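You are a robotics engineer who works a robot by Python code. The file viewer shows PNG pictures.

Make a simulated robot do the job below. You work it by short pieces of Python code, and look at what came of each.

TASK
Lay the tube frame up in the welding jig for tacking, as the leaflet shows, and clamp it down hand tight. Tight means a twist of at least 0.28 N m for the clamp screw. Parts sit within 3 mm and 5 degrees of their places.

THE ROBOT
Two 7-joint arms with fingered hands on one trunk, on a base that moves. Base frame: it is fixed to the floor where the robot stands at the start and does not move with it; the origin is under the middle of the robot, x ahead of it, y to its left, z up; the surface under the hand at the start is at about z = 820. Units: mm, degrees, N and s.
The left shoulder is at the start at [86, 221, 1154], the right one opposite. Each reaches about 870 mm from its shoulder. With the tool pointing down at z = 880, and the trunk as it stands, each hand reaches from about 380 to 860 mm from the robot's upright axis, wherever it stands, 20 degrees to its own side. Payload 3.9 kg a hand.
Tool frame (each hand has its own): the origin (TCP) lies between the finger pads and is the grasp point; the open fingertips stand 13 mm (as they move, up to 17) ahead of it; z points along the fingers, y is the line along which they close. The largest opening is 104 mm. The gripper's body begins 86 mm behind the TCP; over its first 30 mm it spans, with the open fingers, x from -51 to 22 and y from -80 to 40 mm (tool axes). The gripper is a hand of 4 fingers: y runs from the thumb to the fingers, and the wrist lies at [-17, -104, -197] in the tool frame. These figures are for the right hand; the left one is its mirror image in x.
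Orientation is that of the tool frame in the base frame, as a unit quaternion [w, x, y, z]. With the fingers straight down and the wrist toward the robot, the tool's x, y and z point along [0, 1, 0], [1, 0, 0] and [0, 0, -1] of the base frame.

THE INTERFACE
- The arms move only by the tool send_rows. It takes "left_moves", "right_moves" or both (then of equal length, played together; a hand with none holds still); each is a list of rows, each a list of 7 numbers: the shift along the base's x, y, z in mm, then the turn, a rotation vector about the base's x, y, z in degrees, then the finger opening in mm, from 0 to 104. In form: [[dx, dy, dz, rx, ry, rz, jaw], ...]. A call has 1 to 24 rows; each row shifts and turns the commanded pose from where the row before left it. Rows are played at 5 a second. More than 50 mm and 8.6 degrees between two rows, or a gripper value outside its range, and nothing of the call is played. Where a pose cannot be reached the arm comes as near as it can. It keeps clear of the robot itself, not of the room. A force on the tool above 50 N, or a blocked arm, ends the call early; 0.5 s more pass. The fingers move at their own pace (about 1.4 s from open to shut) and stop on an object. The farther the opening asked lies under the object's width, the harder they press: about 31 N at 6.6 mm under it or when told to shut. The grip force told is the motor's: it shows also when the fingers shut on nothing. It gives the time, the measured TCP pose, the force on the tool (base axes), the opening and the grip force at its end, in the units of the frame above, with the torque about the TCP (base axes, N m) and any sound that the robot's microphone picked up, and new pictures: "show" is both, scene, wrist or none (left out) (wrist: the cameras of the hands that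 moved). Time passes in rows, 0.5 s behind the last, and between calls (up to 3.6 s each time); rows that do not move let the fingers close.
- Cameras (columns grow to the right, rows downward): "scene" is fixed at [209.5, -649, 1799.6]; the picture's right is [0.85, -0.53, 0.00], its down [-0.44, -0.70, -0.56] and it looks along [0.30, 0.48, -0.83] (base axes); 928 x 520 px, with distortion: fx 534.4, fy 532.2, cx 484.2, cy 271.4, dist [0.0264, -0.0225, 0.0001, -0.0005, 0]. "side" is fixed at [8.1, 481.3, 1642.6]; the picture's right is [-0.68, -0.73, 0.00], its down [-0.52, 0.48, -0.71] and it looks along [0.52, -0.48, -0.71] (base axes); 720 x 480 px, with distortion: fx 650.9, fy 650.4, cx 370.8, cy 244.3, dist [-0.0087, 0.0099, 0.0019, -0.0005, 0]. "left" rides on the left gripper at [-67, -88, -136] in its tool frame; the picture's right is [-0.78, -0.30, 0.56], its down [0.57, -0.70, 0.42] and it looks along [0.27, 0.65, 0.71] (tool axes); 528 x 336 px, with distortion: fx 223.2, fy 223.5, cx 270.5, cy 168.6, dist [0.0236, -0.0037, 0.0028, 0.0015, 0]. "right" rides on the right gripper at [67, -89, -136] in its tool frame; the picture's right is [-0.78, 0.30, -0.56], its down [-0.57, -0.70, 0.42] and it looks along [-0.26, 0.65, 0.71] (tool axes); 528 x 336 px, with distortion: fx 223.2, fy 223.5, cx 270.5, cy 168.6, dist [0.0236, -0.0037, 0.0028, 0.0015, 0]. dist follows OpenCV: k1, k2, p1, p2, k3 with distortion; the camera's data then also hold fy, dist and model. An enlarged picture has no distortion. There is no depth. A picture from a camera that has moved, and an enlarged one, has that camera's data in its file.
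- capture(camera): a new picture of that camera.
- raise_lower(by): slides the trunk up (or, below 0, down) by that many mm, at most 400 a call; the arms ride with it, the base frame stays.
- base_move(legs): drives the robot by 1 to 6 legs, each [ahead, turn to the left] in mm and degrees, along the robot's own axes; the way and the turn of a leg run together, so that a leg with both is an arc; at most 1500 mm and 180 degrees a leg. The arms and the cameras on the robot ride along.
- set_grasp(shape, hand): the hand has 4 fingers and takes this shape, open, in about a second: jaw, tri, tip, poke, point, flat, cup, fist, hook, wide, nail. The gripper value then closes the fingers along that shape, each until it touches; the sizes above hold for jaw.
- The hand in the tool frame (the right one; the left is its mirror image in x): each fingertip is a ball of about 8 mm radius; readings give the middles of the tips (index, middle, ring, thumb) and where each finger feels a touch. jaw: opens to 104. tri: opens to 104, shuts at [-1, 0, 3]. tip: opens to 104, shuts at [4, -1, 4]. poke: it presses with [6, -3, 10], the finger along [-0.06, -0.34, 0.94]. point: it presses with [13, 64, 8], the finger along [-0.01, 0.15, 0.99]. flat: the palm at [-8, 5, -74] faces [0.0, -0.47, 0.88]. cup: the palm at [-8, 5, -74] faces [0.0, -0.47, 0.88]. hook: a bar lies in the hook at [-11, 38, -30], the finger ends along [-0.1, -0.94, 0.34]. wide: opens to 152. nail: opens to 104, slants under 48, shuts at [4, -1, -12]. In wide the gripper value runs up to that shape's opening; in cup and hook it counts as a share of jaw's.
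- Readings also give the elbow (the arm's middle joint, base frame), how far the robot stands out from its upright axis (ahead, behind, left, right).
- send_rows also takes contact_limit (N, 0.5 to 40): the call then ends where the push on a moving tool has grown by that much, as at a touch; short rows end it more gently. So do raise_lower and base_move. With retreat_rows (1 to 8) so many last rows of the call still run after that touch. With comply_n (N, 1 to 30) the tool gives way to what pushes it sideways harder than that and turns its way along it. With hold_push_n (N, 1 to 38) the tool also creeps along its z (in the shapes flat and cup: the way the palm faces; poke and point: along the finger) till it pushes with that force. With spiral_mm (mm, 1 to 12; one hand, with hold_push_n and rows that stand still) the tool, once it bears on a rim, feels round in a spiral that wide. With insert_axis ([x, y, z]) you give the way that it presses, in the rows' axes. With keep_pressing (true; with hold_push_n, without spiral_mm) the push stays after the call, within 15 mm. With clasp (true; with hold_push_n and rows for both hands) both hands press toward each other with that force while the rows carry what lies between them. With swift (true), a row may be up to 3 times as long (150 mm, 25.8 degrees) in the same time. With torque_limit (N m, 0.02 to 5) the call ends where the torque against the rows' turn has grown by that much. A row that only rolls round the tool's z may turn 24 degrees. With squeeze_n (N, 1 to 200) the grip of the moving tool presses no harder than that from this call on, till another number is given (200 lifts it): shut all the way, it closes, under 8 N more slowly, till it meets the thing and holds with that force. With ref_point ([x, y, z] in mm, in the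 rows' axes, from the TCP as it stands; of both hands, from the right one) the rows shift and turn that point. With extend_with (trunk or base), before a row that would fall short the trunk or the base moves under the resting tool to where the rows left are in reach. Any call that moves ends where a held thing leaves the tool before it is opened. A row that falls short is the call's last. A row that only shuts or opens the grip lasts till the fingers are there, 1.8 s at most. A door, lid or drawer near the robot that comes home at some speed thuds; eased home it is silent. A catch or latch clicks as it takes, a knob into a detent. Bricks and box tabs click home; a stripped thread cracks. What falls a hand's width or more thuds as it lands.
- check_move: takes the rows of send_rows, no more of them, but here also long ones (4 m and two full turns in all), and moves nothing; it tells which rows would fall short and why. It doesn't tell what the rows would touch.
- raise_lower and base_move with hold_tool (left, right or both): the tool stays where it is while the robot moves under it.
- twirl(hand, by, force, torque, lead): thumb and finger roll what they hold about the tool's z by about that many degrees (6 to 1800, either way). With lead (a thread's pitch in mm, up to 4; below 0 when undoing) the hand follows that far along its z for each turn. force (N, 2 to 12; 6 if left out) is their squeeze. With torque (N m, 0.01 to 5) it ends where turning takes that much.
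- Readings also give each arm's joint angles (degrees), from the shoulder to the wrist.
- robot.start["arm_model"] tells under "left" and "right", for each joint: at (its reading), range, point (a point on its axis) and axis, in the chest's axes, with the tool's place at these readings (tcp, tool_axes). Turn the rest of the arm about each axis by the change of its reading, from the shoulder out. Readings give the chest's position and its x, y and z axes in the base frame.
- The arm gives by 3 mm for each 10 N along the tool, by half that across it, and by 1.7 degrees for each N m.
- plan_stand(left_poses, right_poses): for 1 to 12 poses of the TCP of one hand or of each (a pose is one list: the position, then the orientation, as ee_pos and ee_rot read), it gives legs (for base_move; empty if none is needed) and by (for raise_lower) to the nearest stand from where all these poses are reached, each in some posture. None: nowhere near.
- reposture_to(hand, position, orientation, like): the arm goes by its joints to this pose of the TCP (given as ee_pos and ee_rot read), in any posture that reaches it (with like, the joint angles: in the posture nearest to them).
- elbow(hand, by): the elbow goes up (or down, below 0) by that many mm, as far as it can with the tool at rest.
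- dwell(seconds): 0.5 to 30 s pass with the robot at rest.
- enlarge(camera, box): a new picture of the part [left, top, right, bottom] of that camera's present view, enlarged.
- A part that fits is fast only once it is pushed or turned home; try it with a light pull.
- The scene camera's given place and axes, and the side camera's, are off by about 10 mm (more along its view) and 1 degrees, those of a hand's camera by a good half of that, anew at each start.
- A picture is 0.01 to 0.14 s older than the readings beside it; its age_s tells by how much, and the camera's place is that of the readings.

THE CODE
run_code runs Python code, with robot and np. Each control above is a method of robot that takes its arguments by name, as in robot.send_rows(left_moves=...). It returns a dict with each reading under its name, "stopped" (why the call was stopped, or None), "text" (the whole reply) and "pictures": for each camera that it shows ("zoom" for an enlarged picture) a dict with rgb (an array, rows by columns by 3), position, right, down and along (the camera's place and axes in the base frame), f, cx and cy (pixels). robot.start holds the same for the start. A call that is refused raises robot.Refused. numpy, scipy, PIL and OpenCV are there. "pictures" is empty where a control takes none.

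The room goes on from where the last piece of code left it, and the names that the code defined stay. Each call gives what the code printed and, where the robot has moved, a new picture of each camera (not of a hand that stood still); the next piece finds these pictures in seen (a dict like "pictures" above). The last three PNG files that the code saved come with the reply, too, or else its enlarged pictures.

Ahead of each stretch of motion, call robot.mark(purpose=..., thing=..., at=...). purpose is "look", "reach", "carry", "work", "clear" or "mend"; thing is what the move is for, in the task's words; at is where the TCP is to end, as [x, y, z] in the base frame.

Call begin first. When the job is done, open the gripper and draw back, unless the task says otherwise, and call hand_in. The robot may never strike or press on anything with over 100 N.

Request:
begin()

```text
The code runs in /workdir/runs/start0.
time_s: 0.0
left_ee_pos: [565.8, 218.5, 1132.5]
left_ee_rot: [0.0, 0.707, 0.707, 0.0]
left_ft_force: [-0.1, -0.1, -0.4]
left_wrist_torque: [-0.01, 0.01, 0.02]
left_finger_gap: 103.7
left_grasp_force: 0.0
left_shape: jaw
left_fingertips: [[-12.2, 58.8, 2.6], [10.9, 60.6, 4.7], [34.6, 60.0, -1.0], [-0.3, -59.9, 1.8]]
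left_joint angles: [49.7, 44.0, -10.1, 118.7, 47.1, -115.1, 41.6]
left_elbow: [303.7, 383.3, 1051.8]
right_ee_pos: [477.0, -316.2, 1085.7]
right_ee_rot: [0.0, 0.707, 0.707, 0.001]
right_ft_force: [-0.2, 0.4, 0.2]
right_wrist_torque: [0.01, 0.04, 0.01]
right_finger_gap: 103.4
right_grasp_force: 0.0
right_shape: jaw
right_fingertips: [[11.8, 59.1, 2.7], [-11.3, 60.4, 4.2], [-35.6, 58.8, 0.3], [-0.6, -60.1, 1.7]]
right_joint angles: [49.5, 124.6, -36.7, 139.4, 94.9, -52.0, 47.8]
right_elbow: [48.7, -470.8, 1297.6]
trunk travel left (down, up): [-600.0, 340.0]
robot x, y, heading: [0.5, 1.9, -0.1]
stands out: [643.0, 235.0, 462.0, 552.0]
chest position: [-0.5, 1.6, 1146.9]
chest axes: [[1.0, 0.0, -0.0002], [0.0, 1.0, 0.0], [0.0002, 0.0, 1.0]]
at 0 s; pictures: scene, right, left, side
```

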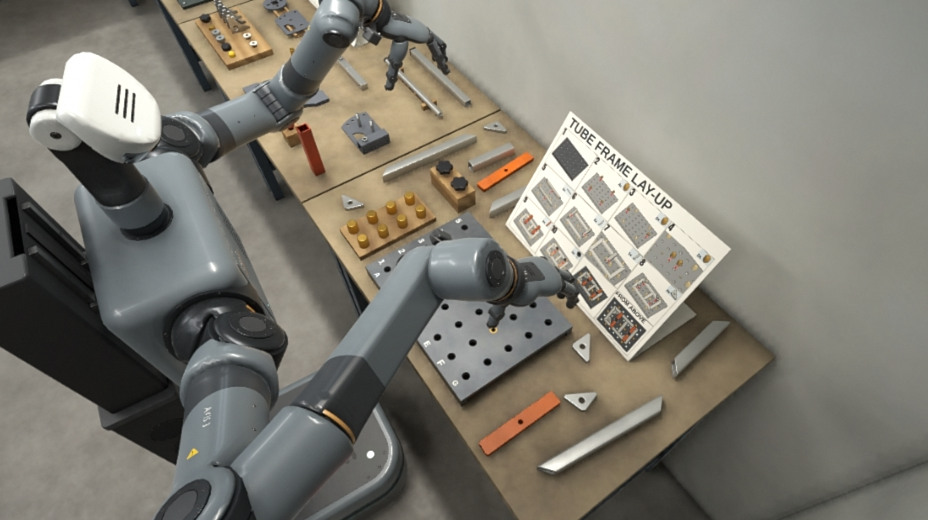

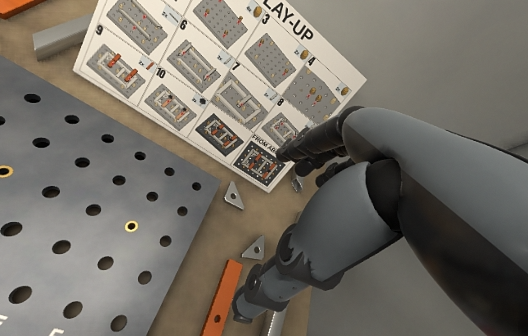

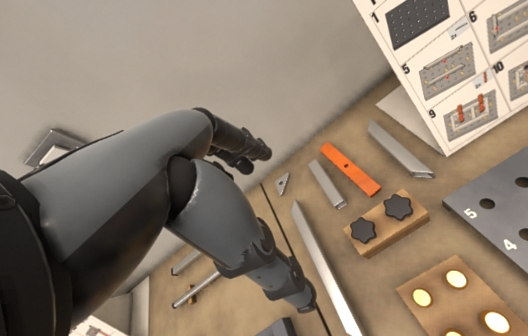

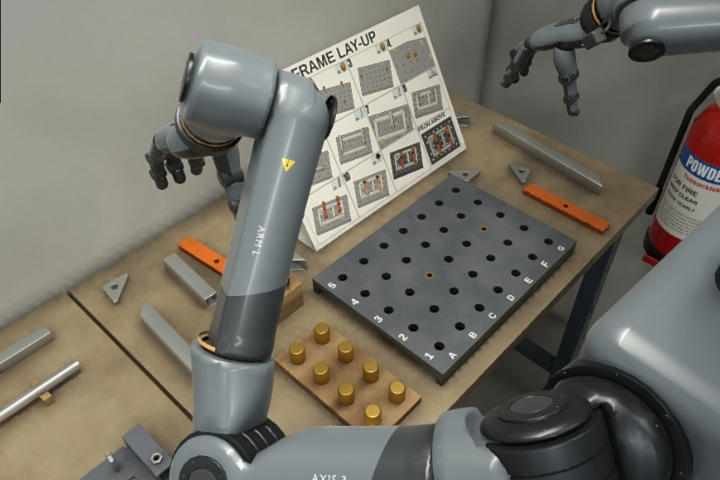

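```python
import numpy as np, cv2
from PIL import Image
print(robot.start.keys())
print(robot.start['arm_model'])
r=robot.enlarge(camera='scene',box=[495,100,745,370])
print(r['text'])
z=r['pictures']['zoom']; print({k:(v if k!='rgb' else v.shape) for k,v in z.items()})
```

```text
dict_keys(['stopped', 'text', 'time_s', 'left_ee_pos', 'left_ee_rot', 'left_ft_force', 'left_wrist_torque', 'left_finger_gap', 'left_grasp_force', 'left_shape', 'left_fingertips', 'left_joint angles', 'left_elbow', 'right_ee_pos', 'right_ee_rot', 'right_ft_force', 'right_wrist_torque', 'right_finger_gap', 'right_grasp_force', 'right_shape', 'right_fingertips', 'right_joint angles', 'right_elbow', 'trunk travel left (down, up)', 'robot x, y, heading', 'stands out', 'chest position', 'chest axes', 'pictures', 'arm_model'])
{'left': {'at': [49.67, 43.96, -10.1, 118.69, 47.14, -115.15, 41.61], 'range': [[-66.0, 170.0], [-23.0, 147.0], [-147.0, 147.0], [2.0, 144.0], [-164.0, 164.0], [-115.0, 115.0], [-172.0, 172.0]], 'point': [[69.8, 153.6, 0.1], [85.5, 221.0, 7.0], [144.5, 273.1, -29.3], [303.1, 384.1, -95.6], [361.9, 329.2, -16.2], [460.6, 236.0, 181.4], [493.7, 236.0, 137.5]], 'axis': [[0.0, -0.9554, -0.2955], [0.6471, -0.2252, 0.7284], [-0.6807, -0.6011, 0.4189], [0.2246, -0.7154, -0.6616], [-0.285, 0.601, -0.7467], [-0.5302, -0.7478, -0.3995], [-0.6017, -0.0001, 0.7987]], 'slides': [False, False, False, False, False, False, False], 'tcp': [565.0, 219.2, -15.1], 'tool_axes': [[-0.0002, 1.0, -0.0001], [1.0, 0.0002, -0.0001], [-0.0001, -0.0001, -1.0]]}, 'right': {'at': [49.46, 124.62, -36.68, 139.38, 94.9, -52.01, 47.78], 'range': [[-66.0, 170.0], [-23.0, 147.0], [-147.0, 147.0], [2.0, 144.0], [-164.0, 164.0], [-115.0, 115.0], [-172.0, 172.0]], 'point': [[69.8, -153.5, 0.1], [85.4, -220.9, 7.0],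 [65.7, -295.0, 47.6], [48.0, -470.8, 150.7], [151.8, -426.0, 147.3], [372.2, -332.4, 134.9], [405.3, -332.4, 90.9]], 'axis': [[0.0, -0.9553, 0.2956], [-0.6499, -0.2246, -0.7261], [-0.2277, -0.8539, 0.468], [-0.1934, 0.5107, 0.8377], [0.7941, 0.5829, -0.172], [0.5906, -0.6733, 0.4449], [0.6019, 0.0003, -0.7986]], 'slides': [False, False, False, False, False, False, False], 'tcp': [476.7, -315.5, -61.6], 'tool_axes': [[0.0013, 1.0, 0.0013], [1.0, -0.0013, 0.0001], [0.0001, 0.0013, -1.0]]}}
1.92 times; it has an f, cx and cy of its own
{'position': array([ 209.5, -649. , 1799.6]), 'right': array([ 0.8498, -0.5271,  0.    ]), 'down': array([-0.4352, -0.7017, -0.5641]), 'along': array([ 0.2973,  0.4794, -0.8257]), 'f': 1023.5, 'cx': 204.9, 'cy': 328.8, 'age_s': 0.101, 'rgb': (518, 928, 3)}
at 0 s; pictures: 002_zoom.png
```

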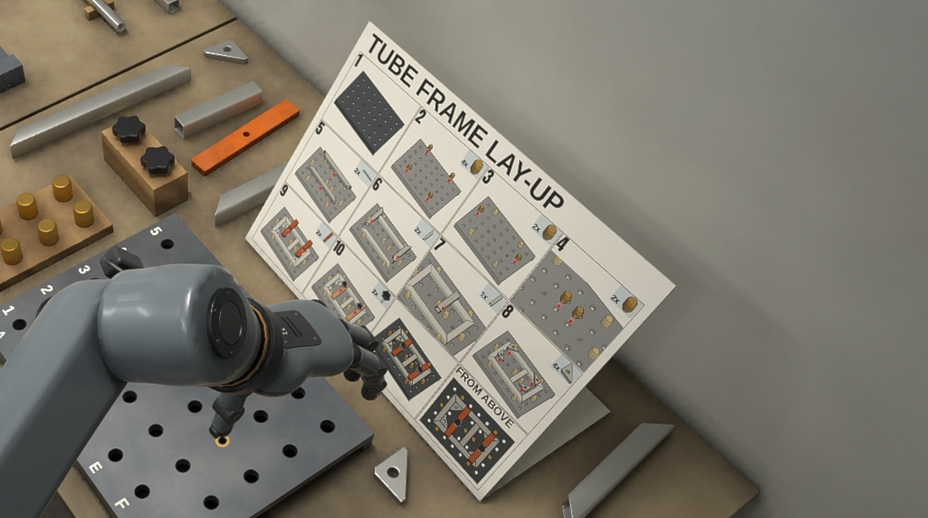

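```python
def zoom(cam,box,name=None):
    r=robot.enlarge(camera=cam,box=[int(b) for b in box])
    z=r['pictures']['zoom']
    if name: Image.fromarray(z['rgb']).save(name)
    return z
def proj(c,P):
    P=np.atleast_2d(np.array(P,float))-np.array(c['position'])
    x=P@np.array(c['right']);y=P@np.array(c['down']);z=P@np.array(c['along'])
    xn,yn=x/z,y/z
    if 'dist' in c and c['dist'] is not None:
        k1,k2,p1,p2,k3=c['dist'];r2=xn*xn+yn*yn;d=1+k1*r2+k2*r2**2+k3*r2**3
        xn,yn=xn*d+2*p1*xn*yn+p2*(r2+2*xn*xn),yn*d+p1*(r2+2*yn*yn)+2*p2*xn*yn
    return np.c_[xn*c['f']+c['cx'],yn*c.get('fy',c['f'])+c['cy']]
for k,c in robot.start['pictures'].items(): print(k,{a:(b if a!='rgb' else b.shape) for a,b in c.items()})
za=zoom('side',[300,0,480,120],'a.png')
zb=zoom('side',[300,80,480,200],'b.png')
zc=zoom('side',[290,140,460,255],'c.png')
```

```text
scene {'position': array([ 209.5, -649. , 1799.6]), 'right': array([ 0.8498, -0.5271,  0.    ]), 'down': array([-0.4352, -0.7017, -0.5641]), 'along': array([ 0.2973,  0.4794, -0.8257]), 'f': 534.4, 'cx': 484.2, 'cy': 271.4, 'fy': 532.2, 'dist': array([ 0.0264, -0.0225,  0.0001, -0.0005,  0.    ]), 'model': 'radial', 'age_s': 0.101, 'rgb': (520, 928, 3)}
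right {'position': array([ 389.5, -249.9, 1221. ]), 'right': array([ 0.2944, -0.7774,  0.5559]), 'down': array([-0.7028, -0.5703, -0.4253]), 'along': array([ 0.6476, -0.2654, -0.7143]), 'f': 223.2, 'cx': 270.5, 'cy': 168.6, 'fy': 223.5, 'dist': array([ 0.0236, -0.0037,  0.0028,  0.0015,  0.    ]), 'model': 'radial', 'age_s': 0.018, 'rgb': (336, 528, 3)}
left {'position': array([ 476.4,  152.5, 1267.9]), 'right': array([-0.2968, -0.7754, -0.5574]), 'down': array([-0.7009,  0.5733, -0.4243]), 'along': array([ 0.6485,  0.2648, -0.7136]), 'f': 223.2, 'cx': 270.5, 'cy': 168.6, 'fy': 223.5, 'dist': array([ 0.0236, -0.0037,  0.0028,  0.0015,  0.    ]), 'model': 'radial', 'age_s': 0.046, 'rgb': (336, 528, 3)}
side {'position': array([   8.1,  481.3, 1642.6]), 'right': array([-0.6845, -0.7291,  0.    ]), 'down': array([-0.5157,  0.4841, -0.7069]), 'along': array([ 0.5154, -0.4839, -0.7073]), 'f': 650.9, 'cx': 370.8, 'cy': 244.3, 'fy': 650.4, 'dist': array([-0.0087,  0.0099,  0.0019, -0.0005,  0.    ]), 'model': 'radial', 'age_s': 0.07, 'rgb': (480, 720, 3)}
at 0 s; pictures: a.png, b.png, c.png
```

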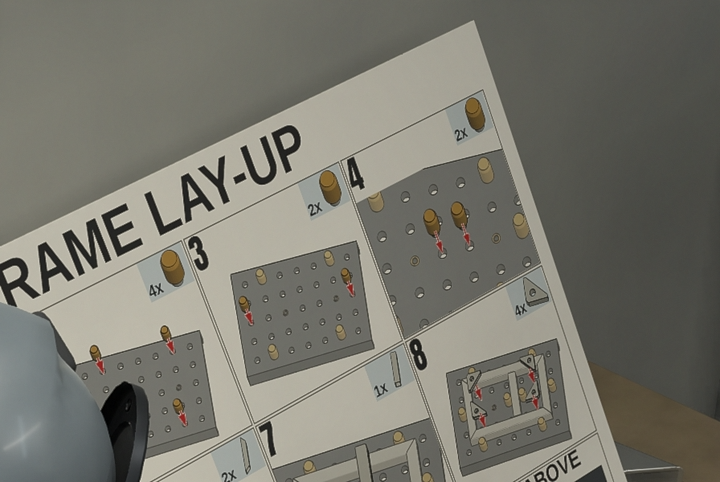

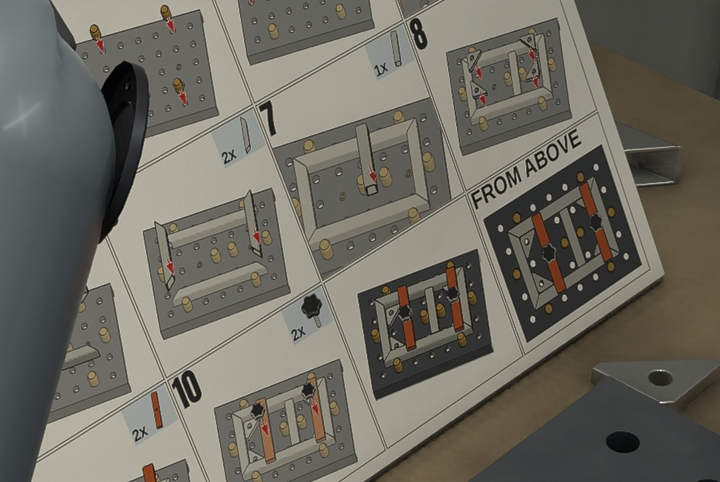

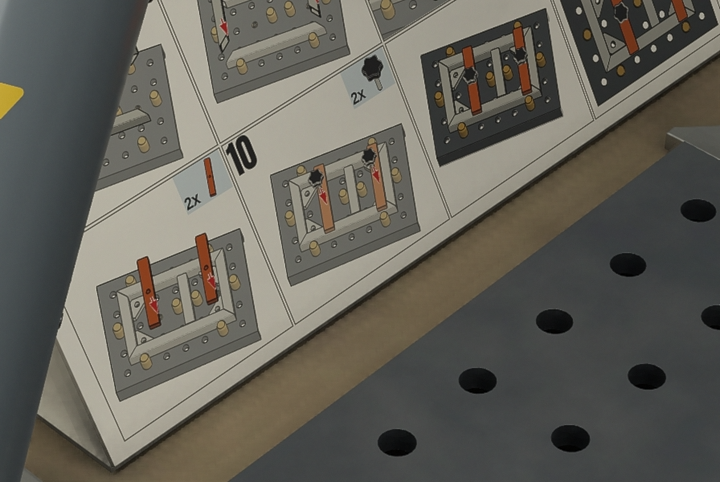

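```python
za=zoom('side',[380,105,500,185],'a.png')
zb=zoom('scene',[555,270,709,357],'b.png')
zc=zoom('right',[210,130,298,186],'c.png')
```

```text
at 0 s; pictures: a.png, b.png, c.png
```

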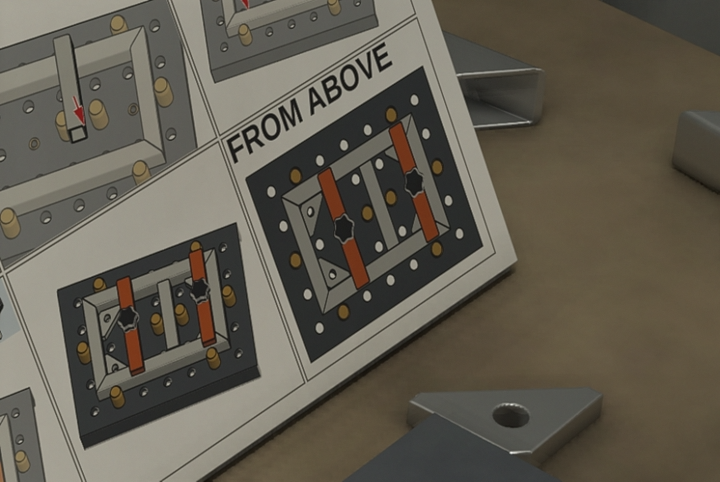

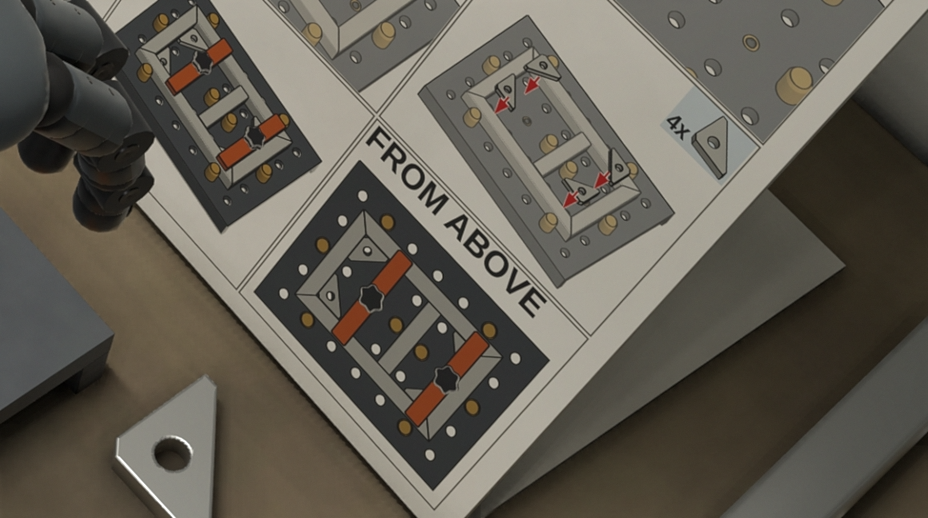

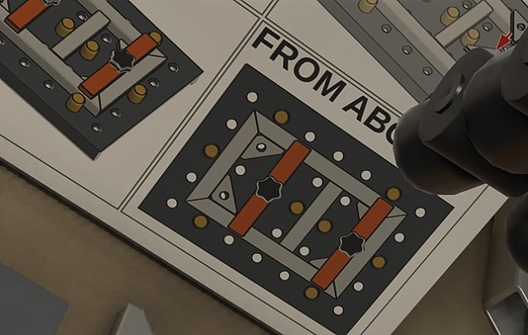

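```python
def rect(img,quad,W,H,pad=0):
    M=cv2.getPerspectiveTransform(np.float32(quad),np.float32([[pad,pad],[W+pad,pad],[W+pad,H+pad],[pad,H+pad]]))
    return cv2.warpPerspective(img,M,(W+2*pad,H+2*pad),flags=cv2.INTER_CUBIC)
A=rect(zb['rgb'],[[359,160],[550,361],[434,489],[255,291]],1050,750,30)
B=rect(za['rgb'],[[246,179],[424,66],[483,246],[310,362]],1050,750,30)
Image.fromarray(A).save('a.png');Image.fromarray(B).save('b.png')
z=zoom('right',[225,140,295,200]); Image.fromarray(z['rgb']).resize((1056,672),Image.BICUBIC).save('c.png')
```

```text
at 0 s; pictures: a.png, b.png, c.png
```

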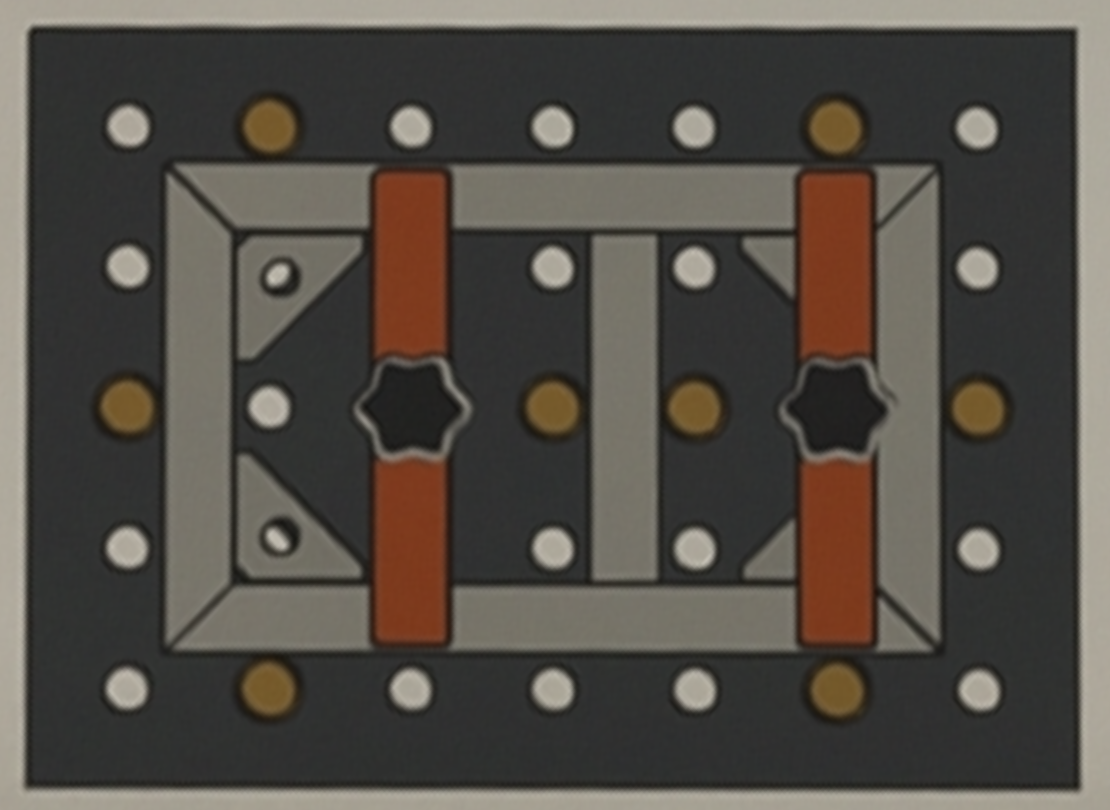

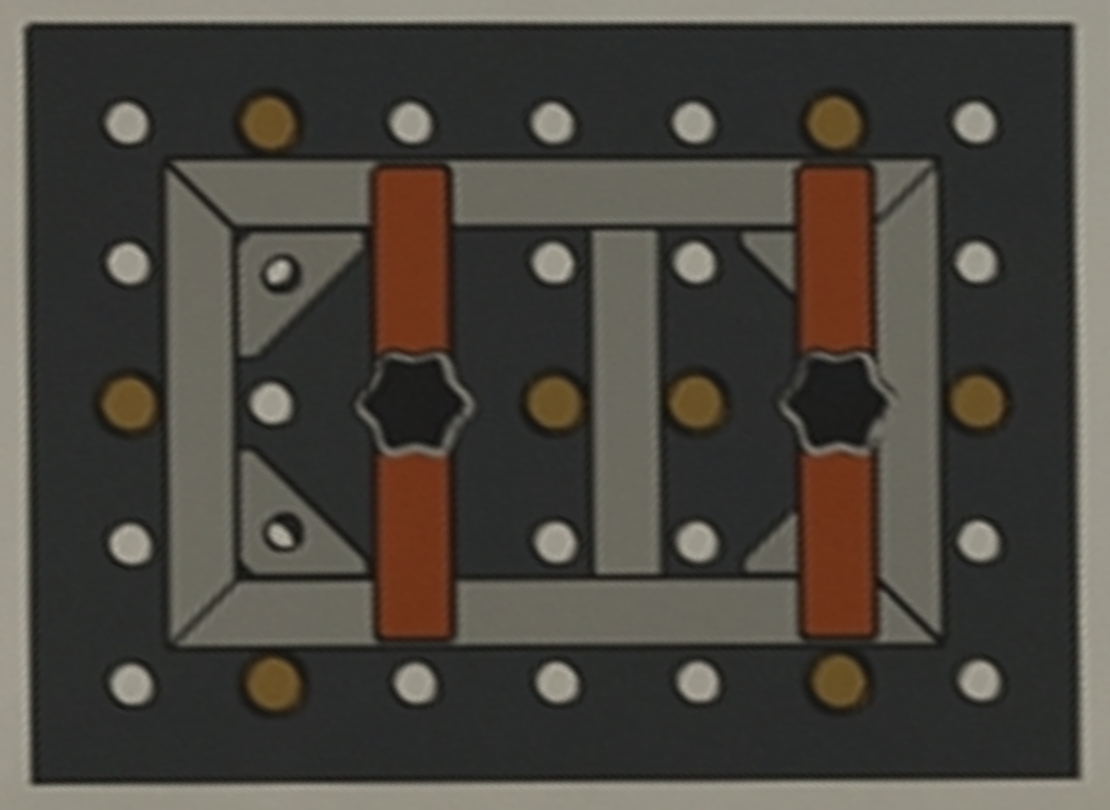

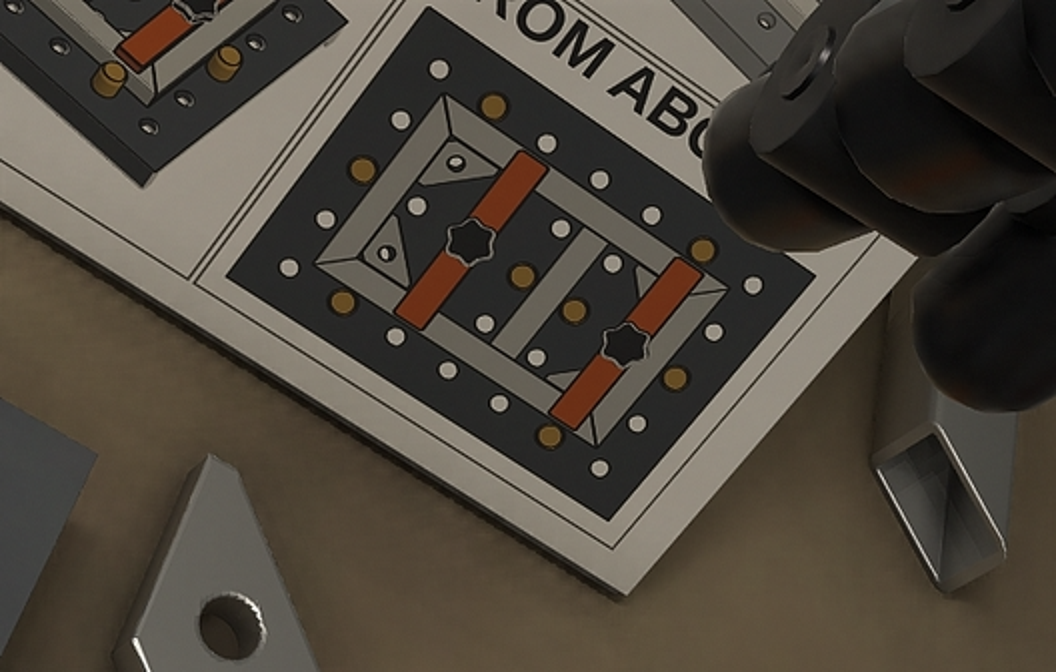

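```python
z1=zoom('scene',[320,110,560,260],'a.png')
z2=zoom('scene',[450,300,760,490],'b.png')
z3=zoom('side',[260,160,600,400],'c.png')
```

```text
at 0 s; pictures: a.png, b.png, c.png
```

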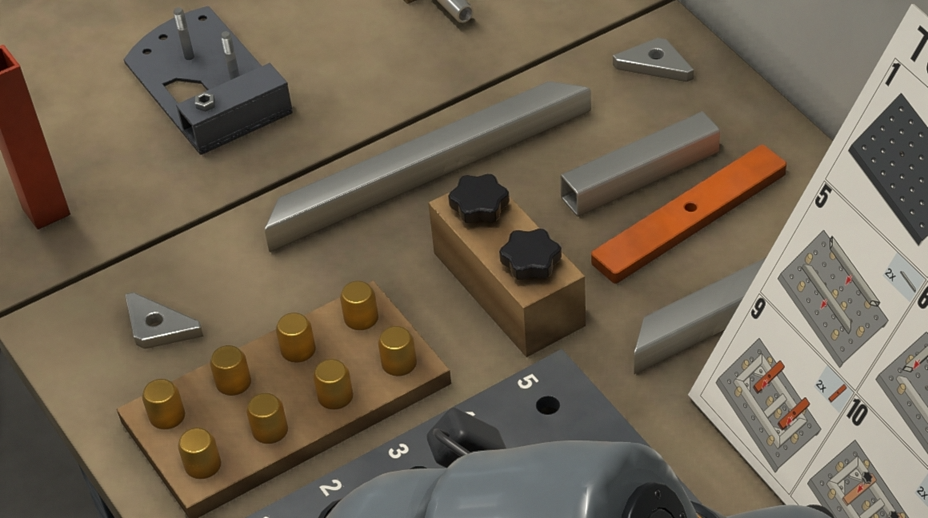

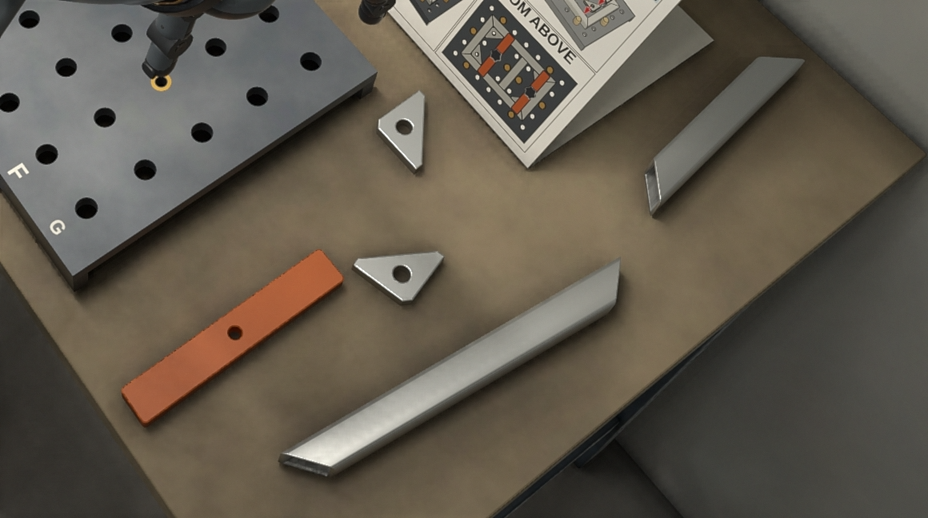

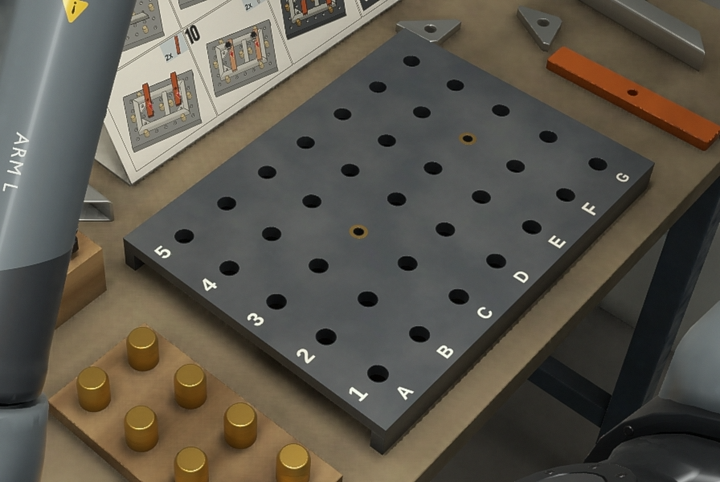

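```python
z4=zoom('side',[265,310,435,430],'a.png')
z5=zoom('left',[260,110,460,270],'b.png')
z6=zoom('side',[80,210,320,380],'c.png')
```

```text
at 0 s; pictures: a.png, b.png, c.png
```

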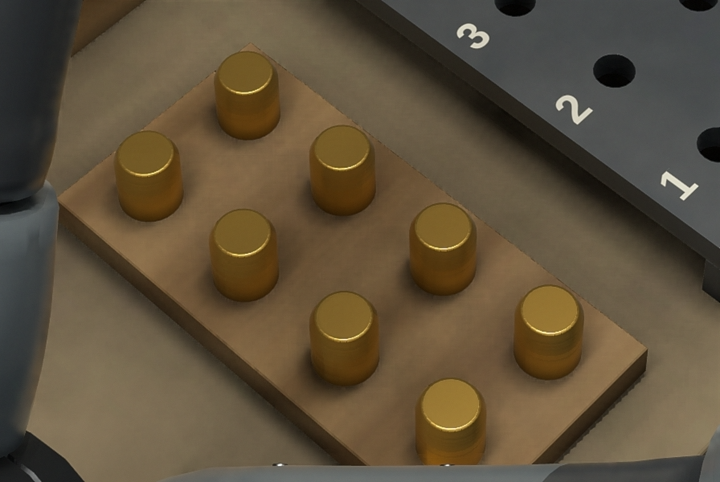

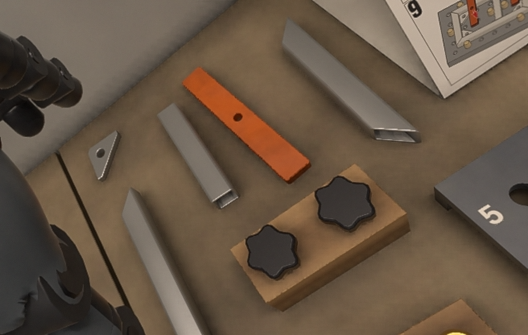

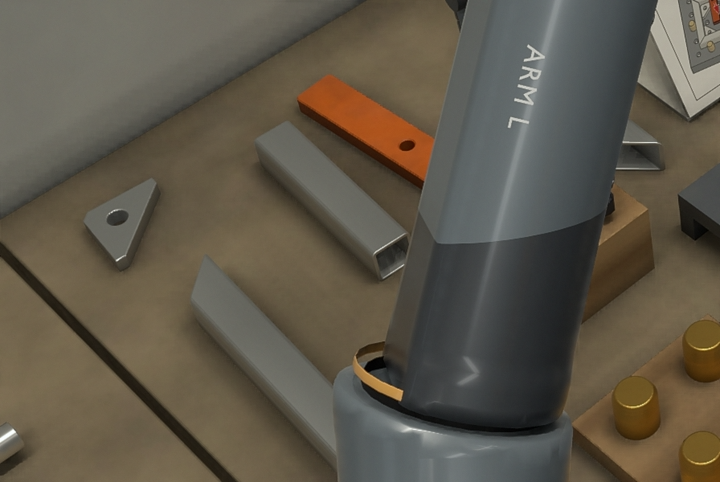

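```python
from scipy.spatial.transform import Rotation as Rot
from scipy.optimize import least_squares
from PIL import ImageDraw
import pickle, os
def camR(c): return np.array([c['right'],c['down'],c['along']],float).T
def orth(R):
    u,s,vt=np.linalg.svd(R); return u@vt
def pix2n(c,uv):
    uv=np.atleast_2d(np.array(uv,float))
    K=np.array([[c['f'],0,c['cx']],[0,c.get('fy',c['f']),c['cy']],[0,0,1]])
    if 'dist' in c and c['dist'] is not None and np.any(c['dist']):
        return cv2.undistortPoints(uv.reshape(-1,1,2),K,np.array(c['dist'],float)).reshape(-1,2)
    return (uv-[c['cx'],c['cy']])/[c['f'],c.get('fy',c['f'])]
def hit(c,uv,z):
    n=pix2n(c,uv); d=np.c_[n,np.ones(len(n))]@camR(c).T
    p=np.array(c['position']); t=(z-p[2])/d[:,2]
    return p+d*t[:,None]
def darkblobs(z,thr=0.5,amin=60,amax=6000):
    g=cv2.cvtColor(z['rgb'],cv2.COLOR_RGB2GRAY).astype(np.float32)
    g=cv2.GaussianBlur(g,(0,0),0.8)
    bg=cv2.medianBlur(g.astype(np.uint8),91).astype(np.float32)
    m=(g<bg*thr).astype(np.uint8)
    cs,_=cv2.findContours(m,cv2.RETR_EXTERNAL,cv2.CHAIN_APPROX_NONE)
    out=[]
    for c in cs:
        a=cv2.contourArea(c)
        if a<amin or a>amax or len(c)<8: continue
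        e=cv2.fitEllipse(c); ea=np.pi*e[1][0]*e[1][1]/4
        if abs(a/ea-1)>0.06: continue
        x,y,w,h=cv2.boundingRect(c)
        if x<2 or y<2 or x+w>m.shape[1]-2 or y+h>m.shape[0]-2: continue
        out.append(e)
    return out
Z={}
Z['side1']=zoom('side',[310,165,580,385])
Z['scene1']=zoom('scene',[400,280,590,410])
Z['scene2']=zoom('scene',[360,200,500,290])
Z['right1']=zoom('right',[0,60,240,336])
Z['left1']=zoom('left',[390,140,528,336])
ims=[]
for k,z in Z.items():
    es=darkblobs(z,0.62); z['es']=es
    im=z['rgb'].copy()
    for i,e in enumerate(es):
        cv2.ellipse(im,e,(255,0,0),1); cv2.putText(im,str(i),(int(e[0][0])+8,int(e[0][1])-8),0,0.5,(0,255,0),1)
    ims.append(im)
    print(k,z['f'],z['cx'],z['cy'],z['rgb'].shape)
    print(np.round(hit(z,[e[0] for e in es],845)[:,:2],0).tolist())
Image.fromarray(ims[0]).save('a.png');Image.fromarray(np.vstack(ims[1:3])).save('b.png');Image.fromarray(np.vstack(ims[3:5])).save('c.png')
```

```text
side1 1424.5 197.1 174.1 (482, 720, 3)
[[362.0, 8.0], [413.0, 12.0], [366.0, -42.0], [464.0, 15.0], [417.0, -39.0], [369.0, -93.0], [514.0, 19.0], [467.0, -35.0], [420.0, -89.0], [373.0, -143.0], [565.0, 22.0], [518.0, -32.0], [423.0, -140.0], [376.0, -194.0], [569.0, -28.0], [521.0, -82.0], [474.0, -136.0], [427.0, -190.0], [379.0, -244.0], [572.0, -79.0], [524.0, -133.0], [477.0, -187.0], [430.0, -241.0], [383.0, -295.0], [575.0, -129.0], [528.0, -183.0], [433.0, -291.0], [578.0, -180.0], [531.0, -234.0], [484.0, -288.0], [582.0, -230.0], [535.0, -284.0], [585.0, -281.0]]
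scene1 2125.0 421.0 -34.3 (518, 928, 3)
[[554.0, -436.0], [396.0, -282.0], [446.0, -279.0], [393.0, -232.0], [497.0, -276.0], [623.0, -349.0], [443.0, -229.0], [390.0, -181.0], [547.0, -273.0], [440.0, -178.0], [597.0, -270.0], [544.0, -222.0], [490.0, -175.0], [437.0, -128.0], [594.0, -220.0], [657.0, -232.0], [637.0, -211.0]]
scene2 3065.8 774.1 411.0 (518, 928, 3)
[[378.0, 21.0], [579.0, 33.0]]
right1 274.1 327.8 132.9 (335, 528, 3)
[[383.0, -285.0], [379.0, -234.0], [375.0, -183.0], [434.0, -282.0], [430.0, -230.0], [427.0, -179.0], [486.0, -278.0], [423.0, -128.0], [538.0, -274.0], [478.0, -176.0], [534.0, -223.0], [475.0, -124.0], [589.0, -271.0], [530.0, -172.0], [585.0, -219.0], [526.0, -120.0], [581.0, -168.0], [522.0, -69.0], [577.0, -117.0], [573.0, -65.0], [570.0, -14.0]]
left1 390.0 61.4 49.8 (335, 528, 3)
[[511.0, 24.0], [610.0, 194.0], [561.0, 28.0], [615.0, 124.0], [565.0, -23.0]]
at 0 s; pictures: a.png, b.png, c.png
```

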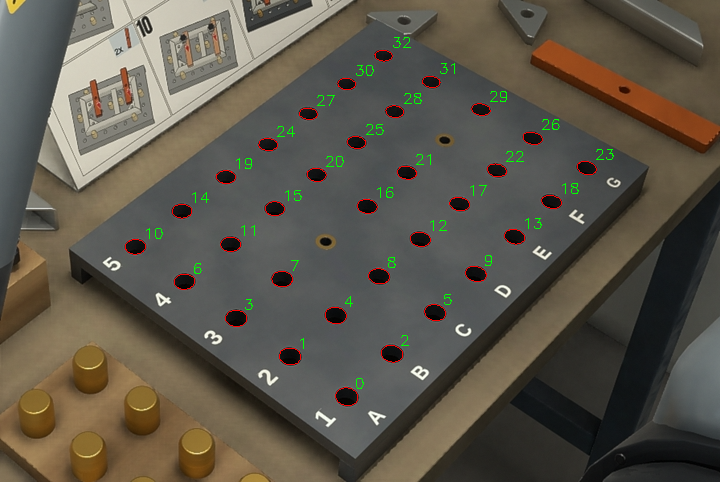

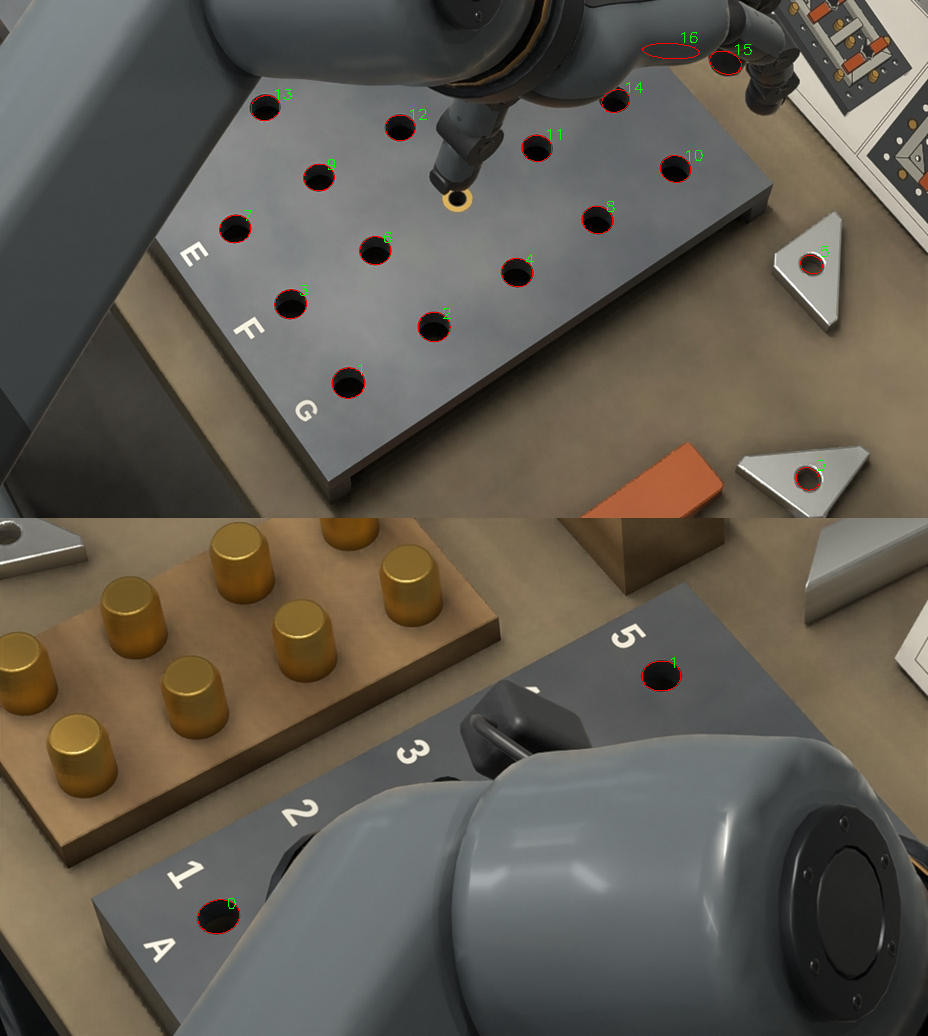

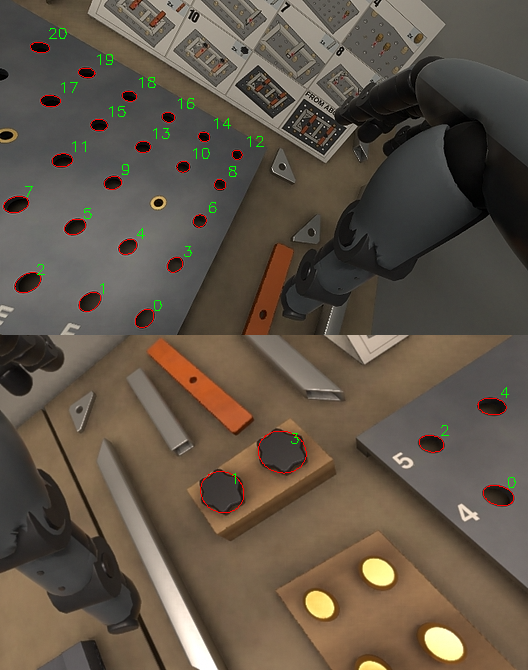

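```python
SIZE={'scene':(928,520),'side':(720,480),'left':(528,336),'right':(528,336)}
ERR={k:np.zeros(6) for k in SIZE}   # rotvec(rad, cam frame), t (mm, cam frame)
def tiles(cam,box,zm):
    W,H=SIZE[cam]; w,h=W/zm,H/zm
    nx=int(np.ceil((box[2]-box[0]-w)/(w*0.85)))+1 if box[2]-box[0]>w else 1
    ny=int(np.ceil((box[3]-box[1]-h)/(h*0.85)))+1 if box[3]-box[1]>h else 1
    xs=np.linspace(box[0],box[2]-w,nx) if nx>1 else [(box[0]+box[2]-w)/2]
    ys=np.linspace(box[1],box[3]-h,ny) if ny>1 else [(box[1]+box[3]-h)/2]
    T=[]
    for y in ys:
        for x in xs:
            x=min(max(x,0),W-w); y=min(max(y,0),H-h)
            z=zoom(cam,[x,y,x+w,y+h]); z['cam']=cam; T.append(z)
    return T
def truepose(c,err=None):
    e=ERR[c['cam']] if err is None else err
    R=orth(camR(c)); return R@Rot.from_rotvec(e[:3]).as_matrix(), np.array(c['position'])+R@e[3:]
def fix(c,err=None):
    R,p=truepose(c,err); d=dict(c); d.update(position=p,right=R[:,0],down=R[:,1],along=R[:,2]); return d
def P2(c,P): return proj(fix(c),P)
def H2(c,uv,z): return hit(fix(c),uv,z)
def sample(T,P):
    sh=P.shape[:2]; out=np.zeros(sh+(3,),np.uint8); best=np.full(sh,0.0)
    for c in T:
        uv=P2(c,P.reshape(-1,3)).reshape(sh+(2,)).astype(np.float32)
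        h,w=c['rgb'].shape[:2]
        m=np.minimum(np.minimum(uv[...,0],w-1-uv[...,0]),np.minimum(uv[...,1],h-1-uv[...,1]))
        s=m>best
        if s.any():
            im=cv2.remap(c['rgb'],uv[...,0],uv[...,1],cv2.INTER_CUBIC); out[s]=im[s]; best[s]=m[s]
    return out
def ortho(T,x0,x1,y0,y1,z,res=2.0,grid=0):
    # picture: up = +x, right = -y
    xs=x1-np.arange(int((x1-x0)*res))/res; ys=y1-np.arange(int((y1-y0)*res))/res
    X,Y=np.meshgrid(xs,ys,indexing='ij'); im=sample(T,np.dstack([X,Y,np.full_like(X,z)]))
    if grid:
        for x in np.arange(np.ceil(x0/grid)*grid,x1,grid):
            r=int(round((x1-x)*res)); im[r:r+1,::4]=(0,255,255); cv2.putText(im,'%d'%x,(2,r-2),0,0.4,(255,255,0),1)
        for y in np.arange(np.ceil(y0/grid)*grid,y1,grid):
            r=int(round((y1-y)*res)); im[::4,r:r+1]=(0,255,255); cv2.putText(im,'%d'%y,(r+2,12),0,0.4,(255,255,0),1)
    return im
def save(im,n): Image.fromarray(im).save(n)
V0={}
V0['scene']=tiles('scene',[320,110,760,490],5)
V0['side']=tiles('side',[80,100,640,440],4.5)
V0['right']=tiles('right',[0,0,340,336],3)
V0['left']=tiles('left',[260,90,528,336],3)
print({k:len(v) for k,v in V0.items()})
JIG=np.array([476,-131,845,3.8,50.0]) # centre x,y,z, yaw deg, pitch
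def holeP(col,row,J=None,dz=0):
    J=JIG if J is None else J
    a=np.radians(J[3]); u=(row-3)*J[4]; v=(3-col)*J[4]
    return np.array([J[0]+u*np.cos(a)-v*np.sin(a),J[1]+u*np.sin(a)+v*np.cos(a),J[2]+dz])
def hole(n,dz=0): return holeP('ABCDEFG'.index(n[0]),int(n[1]),dz=dz)
OBS=[]  # (camdict, uv, id, sigma px in normalised)
def findholes(T,tol=18,thr=0.62,skip=()):
    o=[]
    for z in T:
        for e in darkblobs(z,thr,60,20000):
            p=H2(z,[e[0]],JIG[2])[0]
            pts=cv2.ellipse2Poly((int(e[0][0]*16),int(e[0][1]*16)),(int(e[1][0]*8),int(e[1][1]*8)),int(e[2]),0,360,10)[:-1]/16
            q=H2(z,pts,JIG[2])[:,:2]
            ee=cv2.fitEllipse(q.astype(np.float32))
            if not(13<min(ee[1]) and max(ee[1])<19.5 and max(ee[1])-min(ee[1])<1.5): continue
            for ci,cn in enumerate('ABCDEFG'):
                for r in range(1,6):
                    if np.linalg.norm(holeP(ci,r)[:2]-p[:2])<tol and cn+str(r) not in ('C3','F3')+tuple(skip):
                        uv=P2(z,[ee[0][0],ee[0][1],JIG[2]])[0]
                        o.append(({k:v for k,v in z.items() if k!='rgb'},uv,cn+str(r),np.mean(ee[1])))
    return o
for k in V0:
    o=findholes(V0[k],22); print(k,len(o),np.round(np.mean([x[3] for x in o]),2),sorted(set(x[2] for x in o))); OBS+=o
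```

```text
{'scene': 15, 'side': 16, 'right': 12, 'left': 6}
scene 29 15.54 ['A1', 'A5', 'D2', 'E1', 'E2', 'E3', 'F1', 'F2', 'F4', 'G1', 'G2', 'G3', 'G4', 'G5']
side 50 15.5 ['A1', 'A2', 'A3', 'A4', 'A5', 'B1', 'B2', 'B3', 'B4', 'B5', 'C1', 'C2', 'C4', 'C5', 'D1', 'D2', 'D3', 'D4', 'D5', 'E1', 'E2', 'E3', 'E4', 'E5', 'F1', 'F2', 'F4', 'F5', 'G1', 'G2', 'G3', 'G4', 'G5']
right 45 15.9 ['B5', 'C4', 'C5', 'D2', 'D3', 'D4', 'D5', 'E1', 'E2', 'E3', 'E4', 'E5', 'F1', 'F2', 'F4', 'F5', 'G1', 'G2', 'G3', 'G4', 'G5']
left 1 15.31 ['A5']
at 0 s; pictures: 067_zoom.png, 068_zoom.png, 069_zoom.png
```

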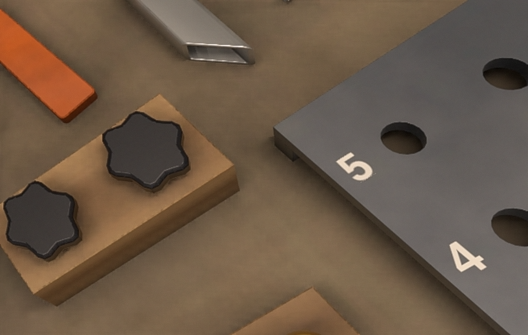

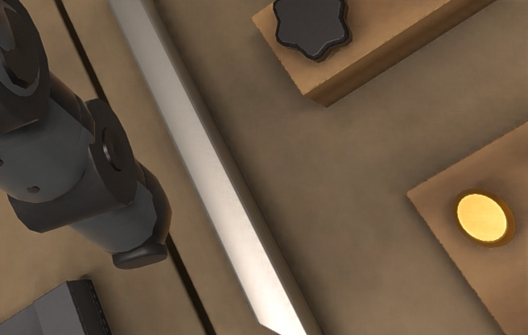

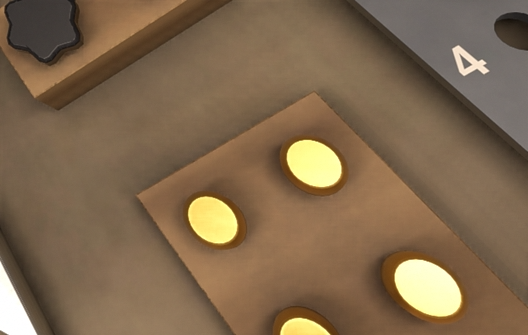

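```python
from scipy.ndimage import map_coordinates, gaussian_filter1d
def circ(T,P,r,pol=1,w=2.5,res=6,chan=None,iters=2,minfrac=0.7,tol=0.25):
    """edge circle near P (z plane); pol=+1 brighter outside; 0 any"""
    P=np.array(P,float)
    for it in range(iters):
        th=np.radians(np.arange(0,360,4)); rr=np.arange(r-w-0.5,r+w+0.5,0.1)
        X=P[0]+np.outer(np.cos(th),rr); Y=P[1]+np.outer(np.sin(th),rr)
        im=sample(T,np.dstack([X,Y,np.full_like(X,P[2])])).astype(float)
        valid=(im.sum(2)>0).all(1)
        g=im.mean(2) if chan is None else im@np.array(chan,float)
        d=gaussian_filter1d(g,2.0,axis=1,order=1)
        d=np.abs(d) if pol==0 else d*pol
        d[:,:4]=-1;d[:,-4:]=-1
        i=d.argmax(1); e=rr[i]; s=d.max(1)
        pts=np.c_[np.cos(th)*e,np.sin(th)*e][valid]
        if len(pts)<30: return None
        f=least_squares(lambda q:np.hypot(*(pts-q[:2]).T)-q[2],[0,0,r],loss='cauchy',f_scale=0.15)
        P[:2]+=f.x[:2]; rf=f.x[2]; frac=(np.abs(f.fun)<tol).sum()/len(th)
        w=min(w,1.5); r=rf
    return (P,rf,frac) if frac>=minfrac else None
def mkobs(T,P,name,sig=0.15):
    c={k:v for k,v in T[0].items() if k!='rgb'}
    R,p=truepose(c); q=R.T@(np.array(P)-p)
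    return dict(c=c,n=q[:2]/q[2],id=name,sig=sig)
PTS={}
def BA(obs,pitch=None,verbose=True,extra=None):
    global JIG
    cams=list(ERR); names=sorted(set(o['id'] for o in obs if not(len(o['id'])==2 and o['id'][0] in 'ABCDEFG')))
    x0=np.r_[np.concatenate([ERR[k] for k in cams]),JIG,np.concatenate([PTS[n] for n in names]) if names else []]
    R0=np.array([orth(camR(o['c'])) for o in obs]); p0=np.array([o['c']['position'] for o in obs]); ci=np.array([cams.index(o['c']['cam']) for o in obs])
    N=np.array([o['n'] for o in obs]); S=np.array([o['sig'] for o in obs])
    def res(x,raw=False):
        E=x[:24].reshape(4,6); J=x[24:29]; Q=dict(zip(names,x[29:].reshape(-1,3)))
        P=np.array([Q[o['id']] if o['id'] in Q else holeP('ABCDEFG'.index(o['id'][0]),int(o['id'][1]),J) for o in obs])
        dR=Rot.from_rotvec(E[:,:3]).as_matrix()[ci]
        q=np.einsum('nji,nj->ni',R0,P-p0)-E[ci,3:]; q=np.einsum('nji,nj->ni',dR,q)
        r=(q[:,:2]/q[:,2:]-N)*q[:,2:]
        if raw: return r
        r=r/S[:,None]; r=np.sign(r)*np.sqrt(2*(np.sqrt(1+r*r/4)-1)*4)
        pr=[]
        for k,e in zip(cams,E):
            s=1 if k in('scene','side') else 0.55
            pr+=list(e[:3]/np.radians(0.7*s))+list(e[3:]/(np.array([6,6,10])*s))
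        if pitch: pr.append((J[4]-pitch)/0.005)
        if extra: pr+=list(extra(J,Q,E))
        return np.r_[r.ravel(),pr]
    f=least_squares(res,x0,x_scale='jac')
    x=f.x
    for k,e in zip(cams,x[:24].reshape(4,6)): ERR[k]=e.copy()
    JIG=x[24:29].copy()
    for n,q in zip(names,x[29:].reshape(-1,3)): PTS[n]=q.copy()
    r=res(x,True); sd=np.sqrt(np.diag(np.linalg.pinv(f.jac.T@f.jac)))
    if verbose:
        print('JIG',np.round(JIG,2),'sd',np.round(sd[24:29],2))
        for i,k in enumerate(cams): print(k,np.round(np.degrees(ERR[k][:3]),2),np.round(ERR[k][3:],1),'rms',np.round(np.sqrt((r[ci==i]**2).mean()),2) if (ci==i).any() else None,(ci==i).sum())
    return r
O=[dict(c=c,n=pix2n(c,[uv])[0],id=n,sig=0.2) for c,uv,n,d in OBS]
r=BA(O)
for k in V0:
    save(ortho(V0[k],330,900,-20,400,830,2,50),k+'.png')
a=[ortho(V0[k],330,900,-20,400,830,1.6,50) for k in ['scene','side','left']]
save(np.hstack(a),'a.png')
a=[ortho(V0[k],330,900,-650,-250,830,1.6,50) for k in ['scene','side','right']]
save(np.hstack(a),'b.png')
```

```text
JIG [ 471.24 -127.18  854.24    4.18   50.03] sd [2.92 2.52 4.76 0.23 0.37]
scene [-0.25 -0.32 -0.61] [-7.2 -1.  -2.6] rms 0.04 29
side [ 0.19 -0.11 -0.25] [-1.   3.7  4.2] rms 0.02 50
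left [ 0.05  0.02 -0.05] [ 0.2 -0.7 -0.1] rms 0.0 1
right [-0.32 -0.6   0.08] [ 1.7 -0.6  2.8] rms 0.04 45
at 0 s; pictures: right.png, left.png, b.png
```

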